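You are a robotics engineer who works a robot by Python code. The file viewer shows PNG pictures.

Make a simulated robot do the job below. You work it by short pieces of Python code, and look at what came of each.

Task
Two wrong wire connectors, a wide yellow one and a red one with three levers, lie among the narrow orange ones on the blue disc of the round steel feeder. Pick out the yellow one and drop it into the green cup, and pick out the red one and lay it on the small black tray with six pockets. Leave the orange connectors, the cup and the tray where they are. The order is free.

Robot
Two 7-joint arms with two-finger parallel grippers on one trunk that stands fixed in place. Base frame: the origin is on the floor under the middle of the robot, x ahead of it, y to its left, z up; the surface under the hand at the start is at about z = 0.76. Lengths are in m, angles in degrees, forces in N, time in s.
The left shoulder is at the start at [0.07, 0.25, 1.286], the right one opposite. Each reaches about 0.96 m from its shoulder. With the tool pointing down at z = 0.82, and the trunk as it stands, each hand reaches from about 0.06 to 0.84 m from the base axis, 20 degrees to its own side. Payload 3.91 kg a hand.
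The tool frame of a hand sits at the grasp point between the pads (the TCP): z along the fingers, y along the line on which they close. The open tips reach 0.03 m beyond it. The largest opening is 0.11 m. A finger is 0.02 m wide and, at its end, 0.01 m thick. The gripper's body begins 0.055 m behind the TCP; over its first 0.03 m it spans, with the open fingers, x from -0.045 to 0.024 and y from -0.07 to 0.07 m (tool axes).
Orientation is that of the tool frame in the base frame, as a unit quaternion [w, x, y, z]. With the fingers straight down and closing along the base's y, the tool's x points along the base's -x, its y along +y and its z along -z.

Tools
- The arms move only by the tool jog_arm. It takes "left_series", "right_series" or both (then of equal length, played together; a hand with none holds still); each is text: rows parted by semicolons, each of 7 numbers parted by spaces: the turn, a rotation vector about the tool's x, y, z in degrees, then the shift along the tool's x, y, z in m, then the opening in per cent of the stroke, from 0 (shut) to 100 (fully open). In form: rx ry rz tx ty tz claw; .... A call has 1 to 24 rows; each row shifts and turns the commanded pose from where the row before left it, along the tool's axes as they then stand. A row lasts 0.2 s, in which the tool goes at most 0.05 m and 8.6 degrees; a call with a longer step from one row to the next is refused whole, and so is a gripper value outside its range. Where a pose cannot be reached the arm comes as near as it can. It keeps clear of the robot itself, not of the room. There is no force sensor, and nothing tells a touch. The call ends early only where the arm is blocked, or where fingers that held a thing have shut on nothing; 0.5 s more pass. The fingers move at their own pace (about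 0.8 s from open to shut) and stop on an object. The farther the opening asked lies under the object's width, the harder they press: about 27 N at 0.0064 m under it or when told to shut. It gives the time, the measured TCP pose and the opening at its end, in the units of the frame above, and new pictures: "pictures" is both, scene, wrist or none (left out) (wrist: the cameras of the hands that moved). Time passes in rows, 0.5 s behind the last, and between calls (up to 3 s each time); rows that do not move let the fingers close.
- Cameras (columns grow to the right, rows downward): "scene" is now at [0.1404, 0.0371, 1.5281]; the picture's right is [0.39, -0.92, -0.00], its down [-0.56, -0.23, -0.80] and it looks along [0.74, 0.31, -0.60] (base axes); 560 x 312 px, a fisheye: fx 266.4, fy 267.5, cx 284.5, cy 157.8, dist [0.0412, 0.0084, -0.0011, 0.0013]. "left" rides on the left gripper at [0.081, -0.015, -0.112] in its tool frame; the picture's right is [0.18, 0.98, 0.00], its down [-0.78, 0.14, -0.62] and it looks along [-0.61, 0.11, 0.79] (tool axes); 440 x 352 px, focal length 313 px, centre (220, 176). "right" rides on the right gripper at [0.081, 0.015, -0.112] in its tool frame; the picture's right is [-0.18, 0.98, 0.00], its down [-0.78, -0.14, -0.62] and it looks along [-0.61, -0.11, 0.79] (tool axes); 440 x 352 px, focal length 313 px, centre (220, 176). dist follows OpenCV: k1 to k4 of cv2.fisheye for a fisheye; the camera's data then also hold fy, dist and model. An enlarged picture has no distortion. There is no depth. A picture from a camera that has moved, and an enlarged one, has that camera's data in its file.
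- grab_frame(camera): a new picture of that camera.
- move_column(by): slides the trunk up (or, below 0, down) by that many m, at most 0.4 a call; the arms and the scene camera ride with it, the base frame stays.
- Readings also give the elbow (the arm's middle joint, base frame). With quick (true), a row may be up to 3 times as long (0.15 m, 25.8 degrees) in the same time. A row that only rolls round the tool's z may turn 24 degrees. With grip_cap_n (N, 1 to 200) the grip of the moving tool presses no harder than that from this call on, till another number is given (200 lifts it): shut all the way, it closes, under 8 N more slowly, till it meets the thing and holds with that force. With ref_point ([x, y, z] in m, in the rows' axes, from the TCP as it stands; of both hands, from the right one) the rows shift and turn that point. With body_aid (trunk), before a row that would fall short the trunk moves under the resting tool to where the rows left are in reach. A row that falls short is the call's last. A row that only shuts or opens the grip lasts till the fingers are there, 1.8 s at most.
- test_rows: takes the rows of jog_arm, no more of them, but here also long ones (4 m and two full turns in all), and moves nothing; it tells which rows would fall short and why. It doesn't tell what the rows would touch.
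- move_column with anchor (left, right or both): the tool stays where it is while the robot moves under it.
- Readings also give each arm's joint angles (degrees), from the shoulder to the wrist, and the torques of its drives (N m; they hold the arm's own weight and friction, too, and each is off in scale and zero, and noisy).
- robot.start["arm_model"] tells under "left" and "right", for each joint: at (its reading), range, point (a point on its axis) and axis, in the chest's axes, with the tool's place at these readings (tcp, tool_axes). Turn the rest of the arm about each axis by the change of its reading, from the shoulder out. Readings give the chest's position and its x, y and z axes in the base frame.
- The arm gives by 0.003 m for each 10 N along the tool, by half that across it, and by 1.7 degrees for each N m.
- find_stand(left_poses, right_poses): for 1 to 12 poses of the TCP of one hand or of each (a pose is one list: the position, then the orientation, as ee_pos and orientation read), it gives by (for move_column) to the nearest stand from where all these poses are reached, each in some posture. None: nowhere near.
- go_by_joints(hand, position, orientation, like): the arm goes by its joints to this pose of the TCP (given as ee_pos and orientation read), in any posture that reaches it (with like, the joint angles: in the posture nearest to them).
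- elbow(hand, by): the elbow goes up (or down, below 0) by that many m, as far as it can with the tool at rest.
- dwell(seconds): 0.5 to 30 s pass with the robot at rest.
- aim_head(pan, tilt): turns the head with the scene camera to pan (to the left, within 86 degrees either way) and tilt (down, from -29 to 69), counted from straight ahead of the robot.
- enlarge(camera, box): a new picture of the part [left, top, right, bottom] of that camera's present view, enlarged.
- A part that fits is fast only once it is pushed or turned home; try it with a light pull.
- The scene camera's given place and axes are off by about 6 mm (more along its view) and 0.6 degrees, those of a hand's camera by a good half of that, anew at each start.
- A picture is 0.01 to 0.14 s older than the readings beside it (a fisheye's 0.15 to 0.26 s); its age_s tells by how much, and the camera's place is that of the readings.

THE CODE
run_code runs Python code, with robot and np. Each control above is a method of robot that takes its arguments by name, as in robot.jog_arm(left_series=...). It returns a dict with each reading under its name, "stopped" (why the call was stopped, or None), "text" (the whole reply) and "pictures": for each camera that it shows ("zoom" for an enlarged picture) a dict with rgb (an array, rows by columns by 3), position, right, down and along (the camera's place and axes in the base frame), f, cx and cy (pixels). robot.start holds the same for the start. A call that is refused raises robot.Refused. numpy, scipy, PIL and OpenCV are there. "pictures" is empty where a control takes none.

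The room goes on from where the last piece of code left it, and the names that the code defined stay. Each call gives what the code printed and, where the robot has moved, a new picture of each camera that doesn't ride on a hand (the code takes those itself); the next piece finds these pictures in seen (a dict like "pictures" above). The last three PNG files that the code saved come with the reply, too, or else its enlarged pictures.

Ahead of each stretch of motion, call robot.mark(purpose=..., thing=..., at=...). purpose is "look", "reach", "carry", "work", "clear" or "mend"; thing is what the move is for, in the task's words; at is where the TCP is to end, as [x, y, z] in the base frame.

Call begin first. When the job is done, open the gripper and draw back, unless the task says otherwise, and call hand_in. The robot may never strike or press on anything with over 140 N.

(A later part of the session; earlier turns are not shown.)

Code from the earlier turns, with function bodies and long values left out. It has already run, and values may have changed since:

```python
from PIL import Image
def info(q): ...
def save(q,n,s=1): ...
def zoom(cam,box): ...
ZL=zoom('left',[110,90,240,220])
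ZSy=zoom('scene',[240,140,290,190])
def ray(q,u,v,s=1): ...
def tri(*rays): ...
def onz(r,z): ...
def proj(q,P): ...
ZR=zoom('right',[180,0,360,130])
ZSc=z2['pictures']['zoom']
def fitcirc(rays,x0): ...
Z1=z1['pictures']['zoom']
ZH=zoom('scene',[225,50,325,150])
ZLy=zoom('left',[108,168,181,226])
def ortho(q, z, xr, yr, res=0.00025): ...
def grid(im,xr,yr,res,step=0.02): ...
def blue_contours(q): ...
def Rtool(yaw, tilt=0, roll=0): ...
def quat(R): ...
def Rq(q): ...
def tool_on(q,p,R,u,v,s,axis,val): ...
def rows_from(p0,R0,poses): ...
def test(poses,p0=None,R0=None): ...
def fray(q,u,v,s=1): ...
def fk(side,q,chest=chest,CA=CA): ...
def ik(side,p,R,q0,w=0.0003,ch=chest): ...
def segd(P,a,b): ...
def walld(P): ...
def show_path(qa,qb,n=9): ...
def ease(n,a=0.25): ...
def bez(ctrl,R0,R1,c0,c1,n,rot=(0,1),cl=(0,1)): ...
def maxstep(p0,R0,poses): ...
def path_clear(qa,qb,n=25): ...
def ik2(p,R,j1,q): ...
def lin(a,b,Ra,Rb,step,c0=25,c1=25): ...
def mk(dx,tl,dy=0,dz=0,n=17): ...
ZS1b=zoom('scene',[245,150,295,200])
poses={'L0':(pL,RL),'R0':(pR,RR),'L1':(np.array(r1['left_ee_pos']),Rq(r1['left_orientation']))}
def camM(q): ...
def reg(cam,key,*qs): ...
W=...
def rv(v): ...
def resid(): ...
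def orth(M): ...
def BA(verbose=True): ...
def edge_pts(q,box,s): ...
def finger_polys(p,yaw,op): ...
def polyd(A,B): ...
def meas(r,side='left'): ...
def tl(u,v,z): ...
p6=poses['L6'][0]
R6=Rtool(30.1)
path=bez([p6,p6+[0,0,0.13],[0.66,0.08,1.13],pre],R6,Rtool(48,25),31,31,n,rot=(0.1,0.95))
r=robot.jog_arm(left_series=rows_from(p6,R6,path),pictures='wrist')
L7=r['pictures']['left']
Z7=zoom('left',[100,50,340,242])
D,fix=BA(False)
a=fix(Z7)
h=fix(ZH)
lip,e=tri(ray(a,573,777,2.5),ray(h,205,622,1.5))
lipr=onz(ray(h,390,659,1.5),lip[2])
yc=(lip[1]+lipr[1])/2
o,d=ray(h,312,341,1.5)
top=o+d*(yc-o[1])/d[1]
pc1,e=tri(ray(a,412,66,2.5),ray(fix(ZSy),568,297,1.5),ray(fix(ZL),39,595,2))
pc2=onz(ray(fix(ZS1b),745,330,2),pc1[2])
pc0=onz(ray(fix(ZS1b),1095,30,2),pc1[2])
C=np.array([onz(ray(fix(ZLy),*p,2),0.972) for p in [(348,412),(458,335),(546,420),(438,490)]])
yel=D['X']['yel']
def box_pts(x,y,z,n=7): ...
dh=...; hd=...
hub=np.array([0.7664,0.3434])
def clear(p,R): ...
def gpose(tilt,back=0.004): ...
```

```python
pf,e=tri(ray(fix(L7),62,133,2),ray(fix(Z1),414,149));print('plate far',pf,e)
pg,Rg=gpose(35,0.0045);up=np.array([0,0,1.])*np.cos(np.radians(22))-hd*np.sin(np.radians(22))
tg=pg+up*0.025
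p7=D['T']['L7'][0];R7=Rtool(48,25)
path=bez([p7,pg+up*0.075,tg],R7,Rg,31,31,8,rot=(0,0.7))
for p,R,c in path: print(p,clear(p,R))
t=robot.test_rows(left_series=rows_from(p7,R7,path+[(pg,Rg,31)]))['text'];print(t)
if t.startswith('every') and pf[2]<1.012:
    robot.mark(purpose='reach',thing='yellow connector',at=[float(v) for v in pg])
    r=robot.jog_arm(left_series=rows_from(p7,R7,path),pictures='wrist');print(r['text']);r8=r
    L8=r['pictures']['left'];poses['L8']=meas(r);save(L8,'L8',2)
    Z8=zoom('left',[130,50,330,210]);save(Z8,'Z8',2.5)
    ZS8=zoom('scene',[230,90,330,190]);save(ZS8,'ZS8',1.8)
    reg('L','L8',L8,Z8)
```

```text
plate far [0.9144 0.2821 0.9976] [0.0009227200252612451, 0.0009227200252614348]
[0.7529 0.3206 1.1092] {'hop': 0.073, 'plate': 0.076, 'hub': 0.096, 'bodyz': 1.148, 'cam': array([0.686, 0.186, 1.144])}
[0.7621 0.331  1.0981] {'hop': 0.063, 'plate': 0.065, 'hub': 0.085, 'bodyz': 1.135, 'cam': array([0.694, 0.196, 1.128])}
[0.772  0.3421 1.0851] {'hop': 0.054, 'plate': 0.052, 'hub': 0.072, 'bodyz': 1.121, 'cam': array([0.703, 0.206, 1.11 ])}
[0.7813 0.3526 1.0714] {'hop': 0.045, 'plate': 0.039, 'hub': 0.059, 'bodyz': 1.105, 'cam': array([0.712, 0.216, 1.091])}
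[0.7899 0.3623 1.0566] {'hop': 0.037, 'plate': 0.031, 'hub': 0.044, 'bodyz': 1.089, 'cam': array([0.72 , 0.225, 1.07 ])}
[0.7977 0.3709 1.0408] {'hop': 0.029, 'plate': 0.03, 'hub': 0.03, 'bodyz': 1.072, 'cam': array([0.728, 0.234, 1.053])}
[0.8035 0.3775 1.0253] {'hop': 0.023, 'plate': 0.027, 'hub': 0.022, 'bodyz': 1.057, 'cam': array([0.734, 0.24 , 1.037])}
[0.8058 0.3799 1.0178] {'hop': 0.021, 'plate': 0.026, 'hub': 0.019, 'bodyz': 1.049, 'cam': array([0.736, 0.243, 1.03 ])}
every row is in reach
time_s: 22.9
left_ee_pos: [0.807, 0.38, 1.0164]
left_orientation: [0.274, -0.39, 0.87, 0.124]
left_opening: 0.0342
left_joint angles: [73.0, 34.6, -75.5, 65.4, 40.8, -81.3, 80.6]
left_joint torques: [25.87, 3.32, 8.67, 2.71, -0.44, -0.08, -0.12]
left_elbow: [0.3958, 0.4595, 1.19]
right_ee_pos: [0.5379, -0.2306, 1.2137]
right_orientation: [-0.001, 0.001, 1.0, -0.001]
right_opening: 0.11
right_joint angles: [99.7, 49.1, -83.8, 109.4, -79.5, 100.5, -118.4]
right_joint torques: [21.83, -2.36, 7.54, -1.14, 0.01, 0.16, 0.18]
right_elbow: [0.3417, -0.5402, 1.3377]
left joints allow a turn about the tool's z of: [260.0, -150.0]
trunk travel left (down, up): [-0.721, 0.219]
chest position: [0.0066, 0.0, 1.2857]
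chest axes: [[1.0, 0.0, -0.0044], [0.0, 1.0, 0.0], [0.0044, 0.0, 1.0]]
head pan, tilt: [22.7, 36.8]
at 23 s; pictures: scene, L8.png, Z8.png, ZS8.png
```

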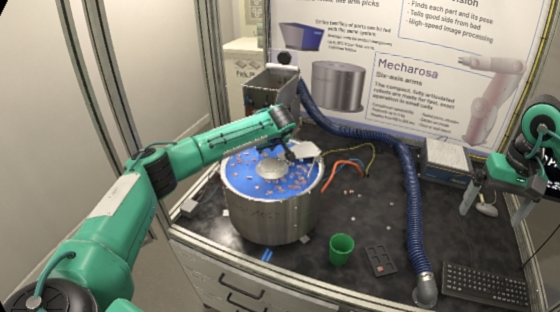

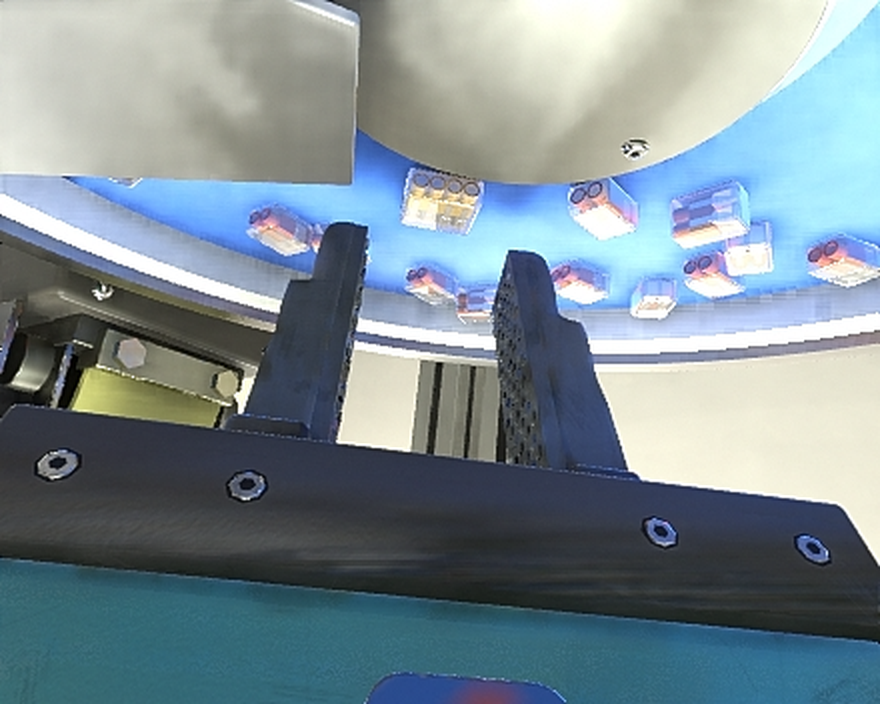

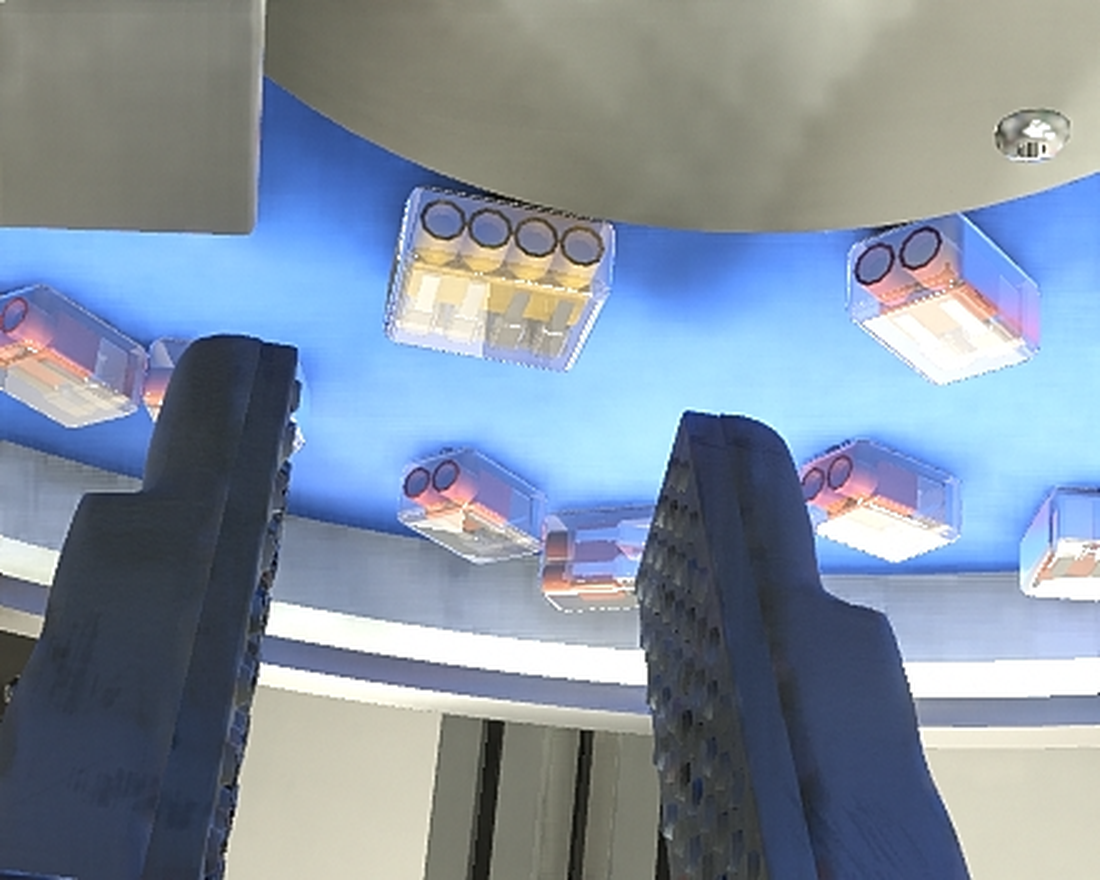

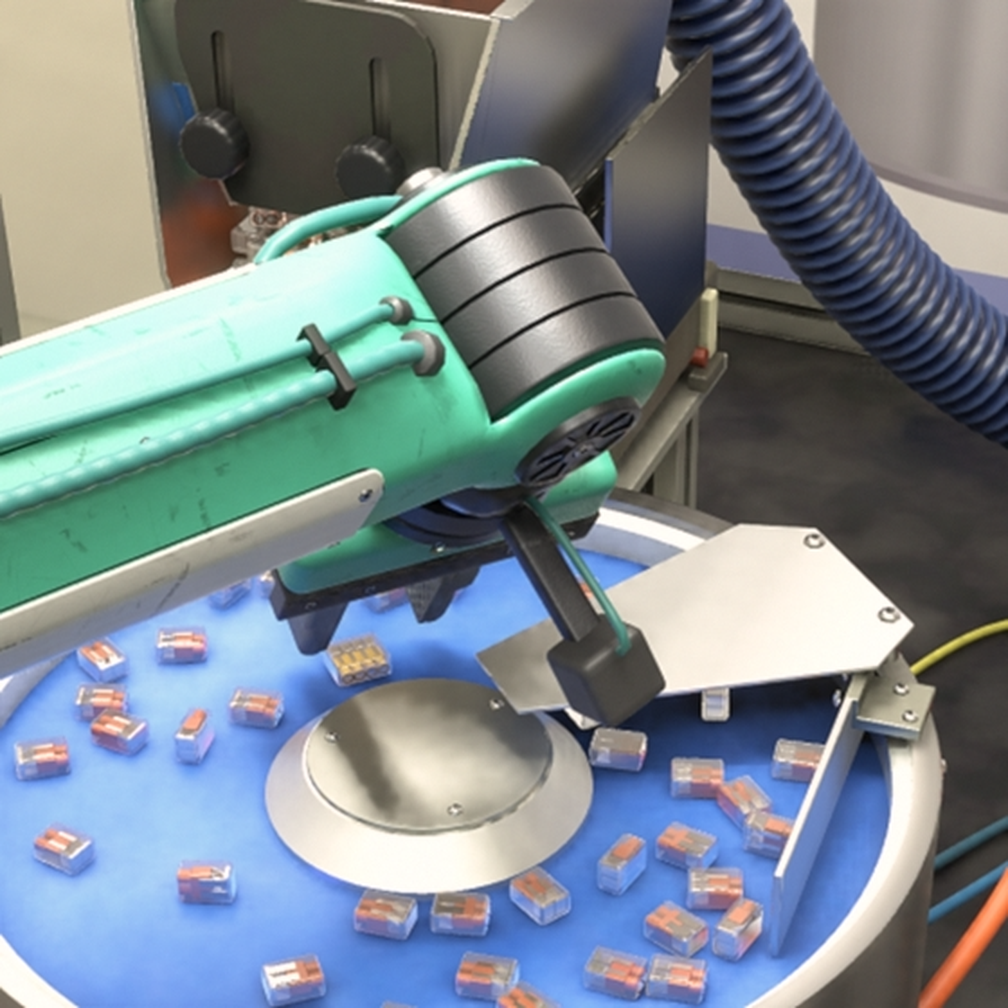

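```python
W['yel']+=[(Z8,501,279,2.5)];W['s1']+=[(Z8,1032,135,2.5)];W['o5']+=[(Z8,944,298,2.5)];W['o4']+=[(L8,709,214,2)]
D,fix=BA(False)
for k in ('yel','o5','o4','s1'): print(k,D['X'][k],[np.round((proj(fix(q),D['X'][k])*s-[u,v]),1).tolist() for q,u,v,s in W[k]])
print(D['L8'])
yel=D['X']['yel'];p8,R8=D['T']['L8']
pg=np.r_[yel[:2],yel[2]-0.0029]-hd*0.004-R8@[0.0096,0,0.03]
dl=R8.T@(pg-p8);print(pg,dl,clear(pg,R8))
```

```text
yel [0.8213 0.3974 0.9678] [[0.0, -1.0], [-1.5, 0.2], [-0.3, -0.6], [-1.8, 0.5]]
o5 [0.7822 0.4188 0.9675] [[-0.9, 0.6], [-1.5, -0.3], [-0.7, 0.3], [0.5, -0.8]]
o4 [0.7574 0.4301 0.9691] [[-0.7, 0.5], [-0.5, 0.2], [-1.4, 1.2], [-1.5, 0.2], [0.4, 0.3]]
s1 [0.7608 0.3768 0.9822] [[0.6, 1.6], [0.3, -0.4], [0.7, 0.5], [0.6, 1.6], [0.5, 1.7], [1.3, -1.0]]
[-0.0003 -0.0003 -0.0002 -0.0003 -0.0002  0.    ]
[0.8125 0.3874 0.995 ] [0.0043 0.0007 0.0229] {'hop': 0.015, 'plate': 0.021, 'hub': 0.013, 'bodyz': 1.026, 'cam': array([0.744, 0.25 , 1.007])}
at 23 s; pictures: none, as the robot has not moved
```

```python
rows='; '.join('0 0 0 %.5f %.5f %.5f 31'%tuple(dl*k) for k in (0.3,0.35,0.24,0.11))+'; 0 0 0 0 0 0 0'
r=robot.jog_arm(left_series=rows,grip_cap_n=15,pictures='wrist');print(r['text']);r9=r
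L9=r['pictures']['left'];poses['L9']=meas(r)
Z9=zoom('left',[140,65,300,193]);save(Z9,'Z9',2)
ZS9=zoom('scene',[245,130,305,190]);save(ZS9,'ZS9',1.6)
```

```text
time_s: 25.1
left_ee_pos: [0.8124, 0.3872, 0.9969]
left_orientation: [0.275, -0.389, 0.87, 0.124]
left_opening: 0.0203
left_joint angles: [71.7, 33.7, -75.5, 62.3, 39.9, -78.6, 80.0]
left_joint torques: [25.86, 3.57, 7.82, 2.66, -0.5, -0.05, -0.17]
left_elbow: [0.3993, 0.4549, 1.1827]
right_ee_pos: [0.538, -0.2306, 1.2137]
right_orientation: [-0.001, 0.001, 1.0, -0.001]
right_opening: 0.11
right_joint angles: [99.7, 49.1, -83.8, 109.4, -79.5, 100.5, -118.4]
right_joint torques: [21.54, -2.15, 7.48, -0.94, -0.03, 0.09, 0.24]
right_elbow: [0.3417, -0.5422, 1.3331]
left joints allow a turn about the tool's z of: [260.0, -140.0]
trunk travel left (down, up): [-0.721, 0.219]
chest position: [0.0066, 0.0001, 1.2857]
chest axes: [[1.0, 0.0, -0.0044], [0.0, 1.0, 0.0], [0.0044, 0.0, 1.0]]
head pan, tilt: [22.7, 36.8]
at 25 s; pictures: scene, Z9.png, ZS9.png
```

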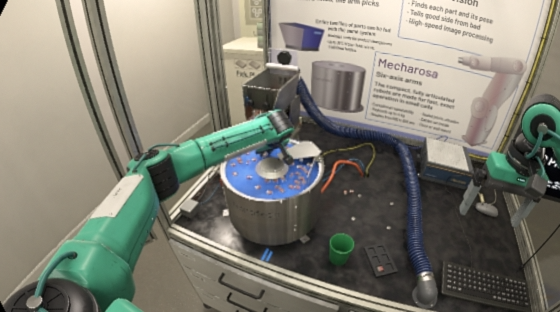

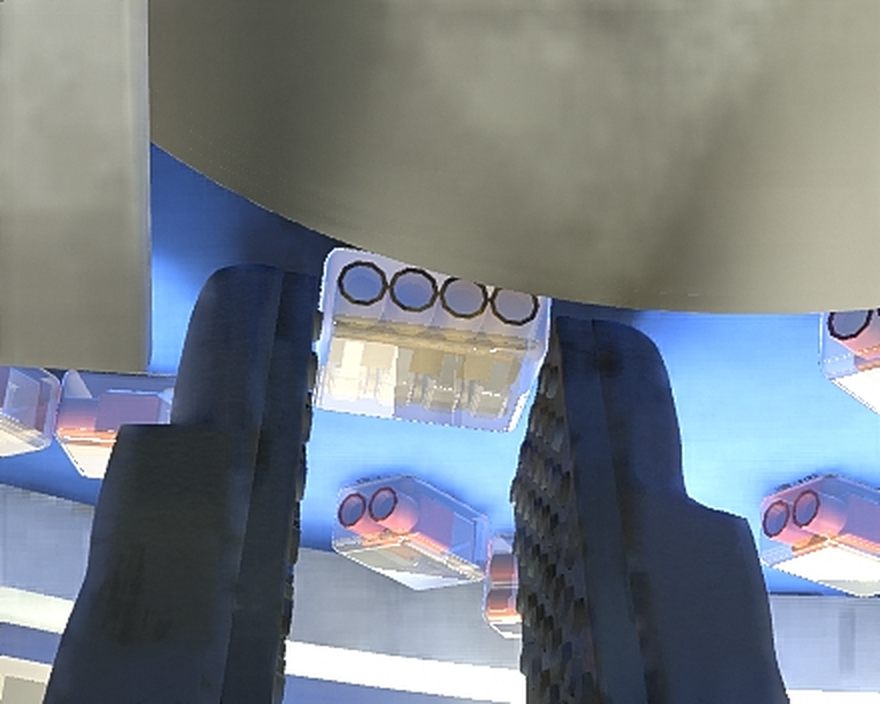

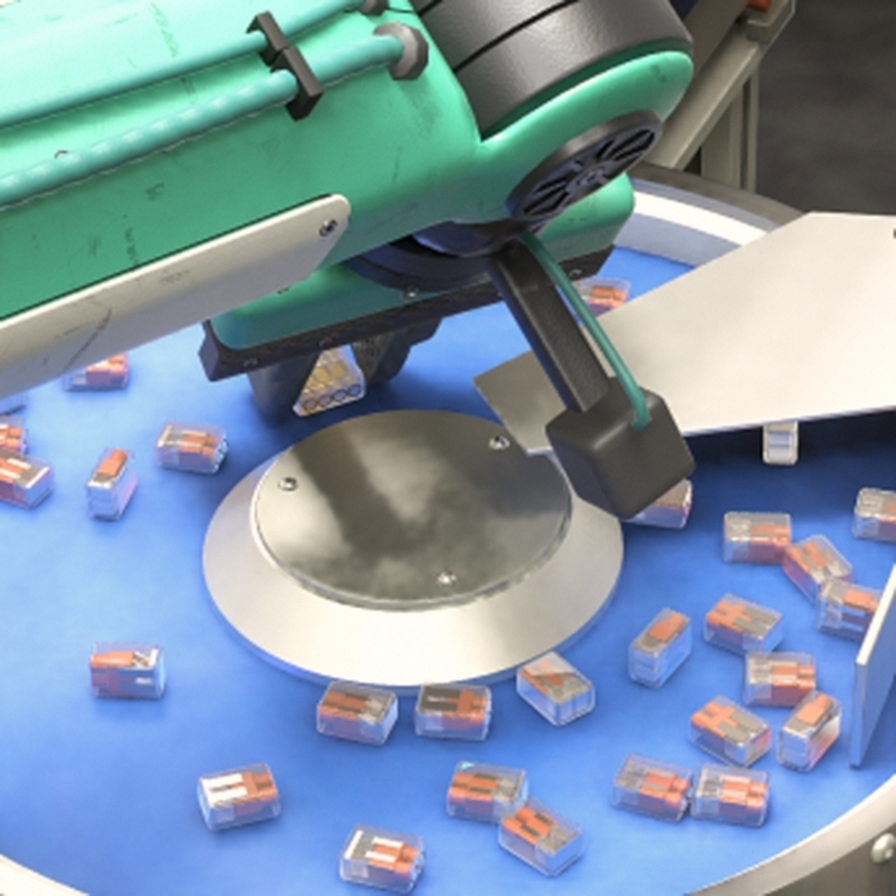

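```python
cr=[ray(fix(ZR),*p,2) for p in [(577,250),(680,349),(836,190),(735,83),(620,135),(790,298)]]+[ray(fix(ZSc),*p,1.5) for p in [(136,280),(205,225),(299,305),(230,363),(165,340),(270,248)]]
cup,e=fitcirc(cr,[0.65,0.05,0.85,0.04]);print('cup',cup,e)
p9=poses['L9'][0];R9=Rtool(48.2,35)
pc=np.r_[cup[:2],cup[2]+0.012];n=19
path=bez([p9,p9+up*0.11,[0.74,0.28,1.13],[0.645,0.07,1.10],pc+[0,0,0.15],pc],R9,Rtool(40),0,0,n,rot=(0.22,0.85))
for p,R,c in path: print(p,(p+R[:,2]*0.035).round(3),clear(p,R))
print(maxstep(p9,R9,path))
t=robot.test_rows(left_series=rows_from(p9,R9,path))['text'];print(t)
ok=all(clear(p,R)['hop']>=0.014 and clear(p,R)['plate']>0.015 for p,R,c in path) and all(p[2]>1.06 or np.linalg.norm(p[:2]-hub)>0.23 for p,R,c in path[5:])
print(ok)
if t.startswith('every') and ok:
    robot.mark(purpose='carry',thing='yellow connector',at=[float(v) for v in pc])
    r=robot.jog_arm(left_series=rows_from(p9,R9,path),pictures='wrist');print(r['text']);r10=r
    L10=r['pictures']['left'];poses['L10']=meas(r);save(L10,'L10',2)
    ZS10=zoom('scene',[310,205,380,275]);save(ZS10,'ZS10',1.5)
```

```text
cup [0.6438 0.0542 0.8439 0.0382] 0.000584097548788437
[0.8103 0.3848 1.0044] [0.824 0.4   0.976] {'hop': 0.017, 'plate': 0.024, 'hub': 0.016, 'bodyz': 1.036, 'cam': array([0.741, 0.247, 1.016])}
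[0.805  0.3782 1.0208] [0.818 0.393 0.992] {'hop': 0.022, 'plate': 0.026, 'hub': 0.02, 'bodyz': 1.052, 'cam': array([0.736, 0.241, 1.033])}
[0.7958 0.3654 1.0426] [0.809 0.38  1.014] {'hop': 0.034, 'plate': 0.026, 'hub': 0.03, 'bodyz': 1.074, 'cam': array([0.727, 0.228, 1.054])}
[0.7825 0.3444 1.0642] [0.796 0.359 1.036] {'hop': 0.051, 'plate': 0.032, 'hub': 0.052, 'bodyz': 1.095, 'cam': array([0.713, 0.207, 1.076])}
[0.7668 0.3168 1.0801] [0.78  0.332 1.051] {'hop': 0.078, 'plate': 0.048, 'hub': 0.068, 'bodyz': 1.111, 'cam': array([0.697, 0.179, 1.092])}
[0.7504 0.2863 1.0892] [0.763 0.3   1.059] {'hop': 0.111, 'plate': 0.064, 'hub': 0.077, 'bodyz': 1.123, 'cam': array([0.68 , 0.15 , 1.109])}
[0.7341 0.2545 1.0925] [0.745 0.267 1.062] {'hop': 0.141, 'plate': 0.082, 'hub': 0.089, 'bodyz': 1.129, 'cam': array([0.663, 0.121, 1.122])}
[0.7183 0.2224 1.0908] [0.728 0.233 1.059] {'hop': 0.171, 'plate': 0.104, 'hub': 0.104, 'bodyz': 1.13, 'cam': array([0.647, 0.091, 1.129])}
[0.7031 0.1906 1.0845] [0.712 0.2   1.052] {'hop': 0.201, 'plate': 0.129, 'hub': 0.123, 'bodyz': 1.126, 'cam': array([0.632, 0.062, 1.131])}
[0.6887 0.1596 1.0735] [0.696 0.167 1.04 ] {'hop': 0.231, 'plate': 0.156, 'hub': 0.142, 'bodyz': 1.118, 'cam': array([0.618, 0.034, 1.129])}
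[0.6754 0.1305 1.0574] [0.681 0.137 1.023] {'hop': 0.257, 'plate': 0.184, 'hub': 0.162, 'bodyz': 1.104, 'cam': array([0.605, 0.009, 1.121])}
[0.664  0.1045 1.0356] [0.669 0.109 1.001] {'hop': 0.281, 'plate': 0.211, 'hub': 0.183, 'bodyz': 1.085, 'cam': array([ 0.595, -0.014,  1.107])}
[0.655  0.0834 1.0081] [0.658 0.086 0.973] {'hop': 0.297, 'plate': 0.236, 'hub': 0.203, 'bodyz': 1.059, 'cam': array([ 0.588, -0.031,  1.088])}
[0.6489 0.0685 0.9761] [0.651 0.07  0.941] {'hop': 0.302, 'plate': 0.254, 'hub': 0.22, 'bodyz': 1.029, 'cam': array([ 0.584, -0.041,  1.064])}
[0.6456 0.0598 0.9418] [0.646 0.06  0.907] {'hop': 0.299, 'plate': 0.262, 'hub': 0.229, 'bodyz': 0.997, 'cam': array([ 0.583, -0.045,  1.037])}
[0.6443 0.0558 0.9092] [0.644 0.056 0.874] {'hop': 0.308, 'plate': 0.268, 'hub': 0.233, 'bodyz': 0.964, 'cam': array([ 0.62 , -0.017,  1.004])}
[0.6439 0.0545 0.8823] [0.644 0.054 0.847] {'hop': 0.315, 'plate': 0.275, 'hub': 0.236, 'bodyz': 0.937, 'cam': array([ 0.62 , -0.018,  0.977])}
[0.6438 0.0542 0.8639] [0.644 0.054 0.829] {'hop': 0.319, 'plate': 0.28, 'hub': 0.239, 'bodyz': 0.919, 'cam': array([ 0.62 , -0.018,  0.959])}
[0.6438 0.0542 0.8559] [0.644 0.054 0.821] {'hop': 0.32, 'plate': 0.282, 'hub': 0.24, 'bodyz': 0.911, 'cam': array([ 0.62 , -0.018,  0.951])}
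[0.036 3.608]
every row is in reach
True
time_s: 29.9
left_ee_pos: [0.6427, 0.054, 0.8543]
left_orientation: [0.003, -0.34, 0.94, 0.001]
left_opening: 0.0203
left_joint angles: [56.1, 15.1, -71.2, 72.0, 55.9, -87.4, 92.0]
left_joint torques: [23.66, -0.11, 7.24, 5.3, 0.04, -0.16, -0.25]
left_elbow: [0.3953, 0.334, 1.0762]
right_ee_pos: [0.5382, -0.2304, 1.2135]
right_orientation: [-0.001, 0.001, 1.0, 0.0]
right_opening: 0.11
right_joint angles: [99.6, 49.1, -83.8, 109.4, -79.6, 100.5, -118.5]
right_joint torques: [21.27, -2.13, 7.25, -0.81, -0.06, 0.06, 0.21]
right_elbow: [0.3405, -0.5392, 1.3344]
left joints allow a turn about the tool's z of: [270.0, -110.0]
trunk travel left (down, up): [-0.721, 0.219]
chest position: [0.0048, -0.001, 1.2857]
chest axes: [[1.0, 0.0, -0.0042], [0.0, 1.0, 0.0009], [0.0042, -0.0009, 1.0]]
head pan, tilt: [22.7, 36.8]
at 30 s; pictures: scene, L10.png, ZS10.png
```

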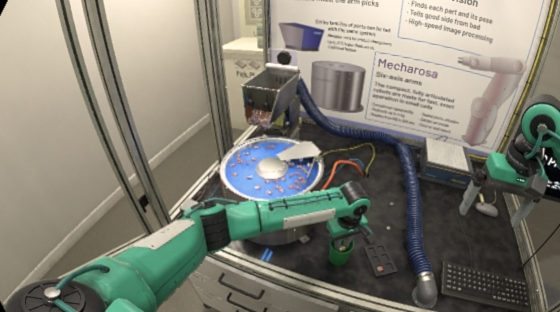

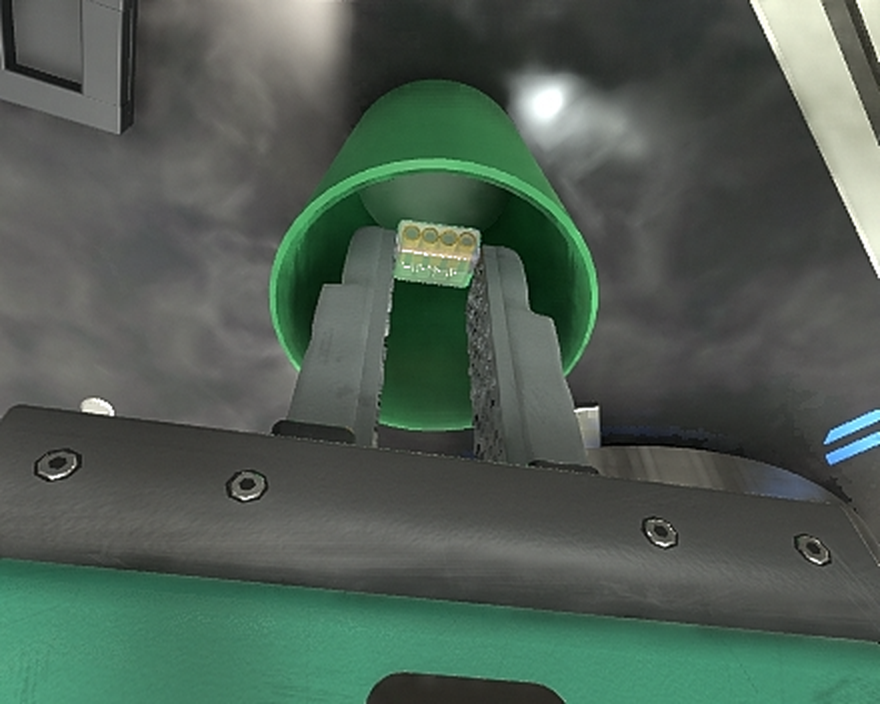

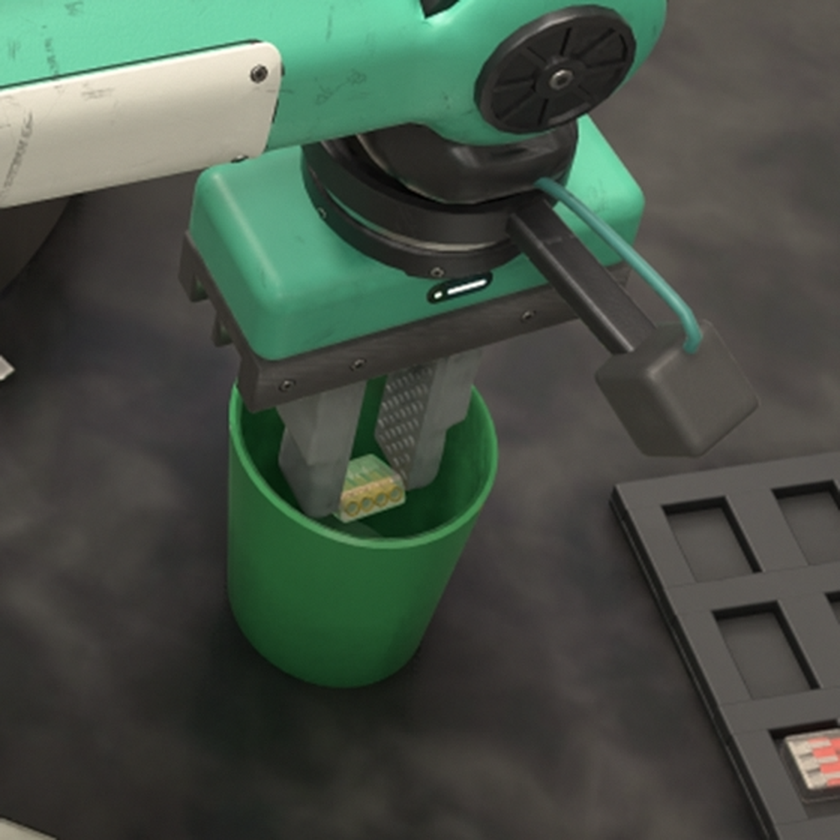

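```python
robot.mark(purpose='clear',thing='yellow connector',at=[0.643,0.054,1.03])
rows='0 0 0 0 0 0 26; '+'; '.join('0 0 0 0 0 %.3f %d'%(-d,c) for d,c in ((0.008,26),(0.02,26),(0.03,26),(0.034,35),(0.034,55),(0.028,75),(0.016,92),(0.006,100)))
r=robot.jog_arm(left_series=rows,pictures='wrist');print(r['text'])
Z11=zoom('left',[60,0,300,150]);save(Z11,'Z11',2)
E1=zoom('scene',[215,125,335,215]);E2=zoom('scene',[310,215,420,295])
Image.fromarray(np.hstack([Z1['rgb'],E1['rgb']])).save('cmp1.png')
Image.fromarray(np.hstack([ZSc['rgb'],E2['rgb']])).save('cmp2.png')
```

```text
time_s: 32.5
left_ee_pos: [0.6426, 0.0561, 1.0295]
left_orientation: [0.002, -0.34, 0.94, -0.001]
left_opening: 0.1098
left_joint angles: [67.2, 17.4, -65.0, 83.1, 65.2, -103.5, 97.6]
left_joint torques: [25.05, -0.3, 8.79, 3.82, 0.08, -0.17, -0.21]
left_elbow: [0.4303, 0.3519, 1.1451]
right_ee_pos: [0.5382, -0.2303, 1.2135]
right_orientation: [-0.001, 0.001, 1.0, 0.0]
right_opening: 0.11
right_joint angles: [99.6, 49.1, -83.8, 109.4, -79.6, 100.5, -118.5]
right_joint torques: [21.39, -1.88, 7.56, -0.9, -0.04, 0.09, 0.23]
right_elbow: [0.3405, -0.5392, 1.3344]
left joints allow a turn about the tool's z of: [270.0, -80.0]
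trunk travel left (down, up): [-0.721, 0.219]
chest position: [0.0049, -0.0009, 1.2856]
chest axes: [[1.0, 0.0, -0.0043], [0.0, 1.0, 0.0008], [0.0043, -0.0008, 1.0]]
head pan, tilt: [22.7, 36.8]
at 33 s; pictures: scene, Z11.png, cmp1.png, cmp2.png
```

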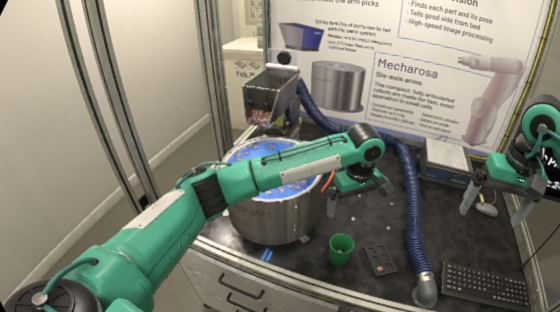

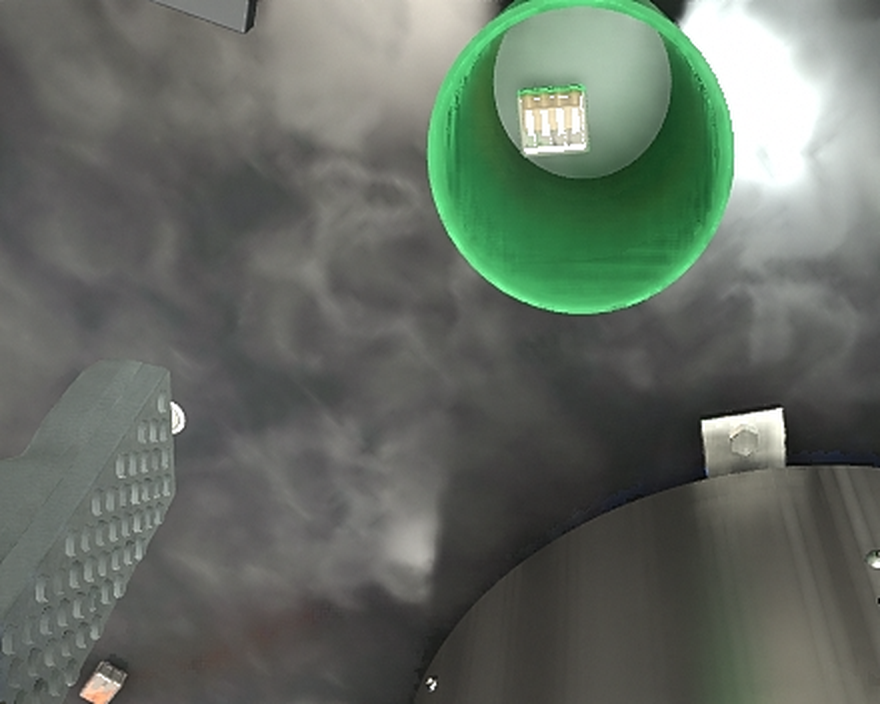

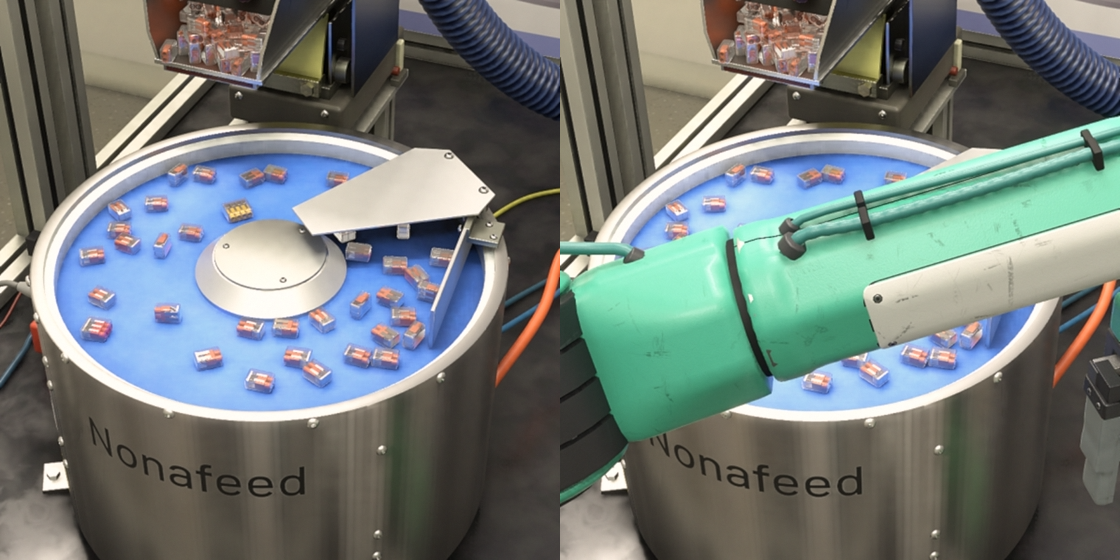

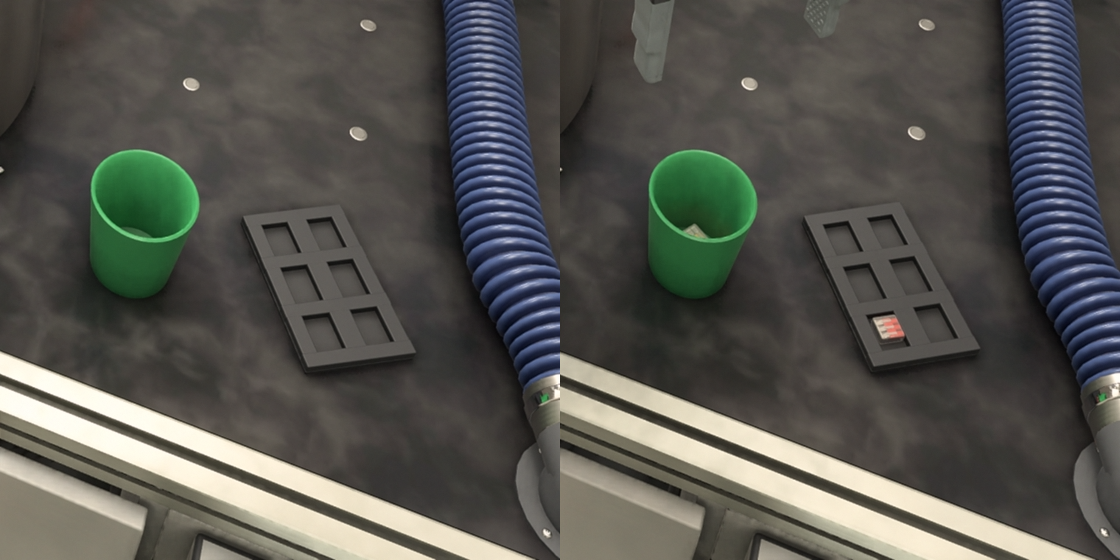

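Request:
hand_in()

```text
Handed in.
```

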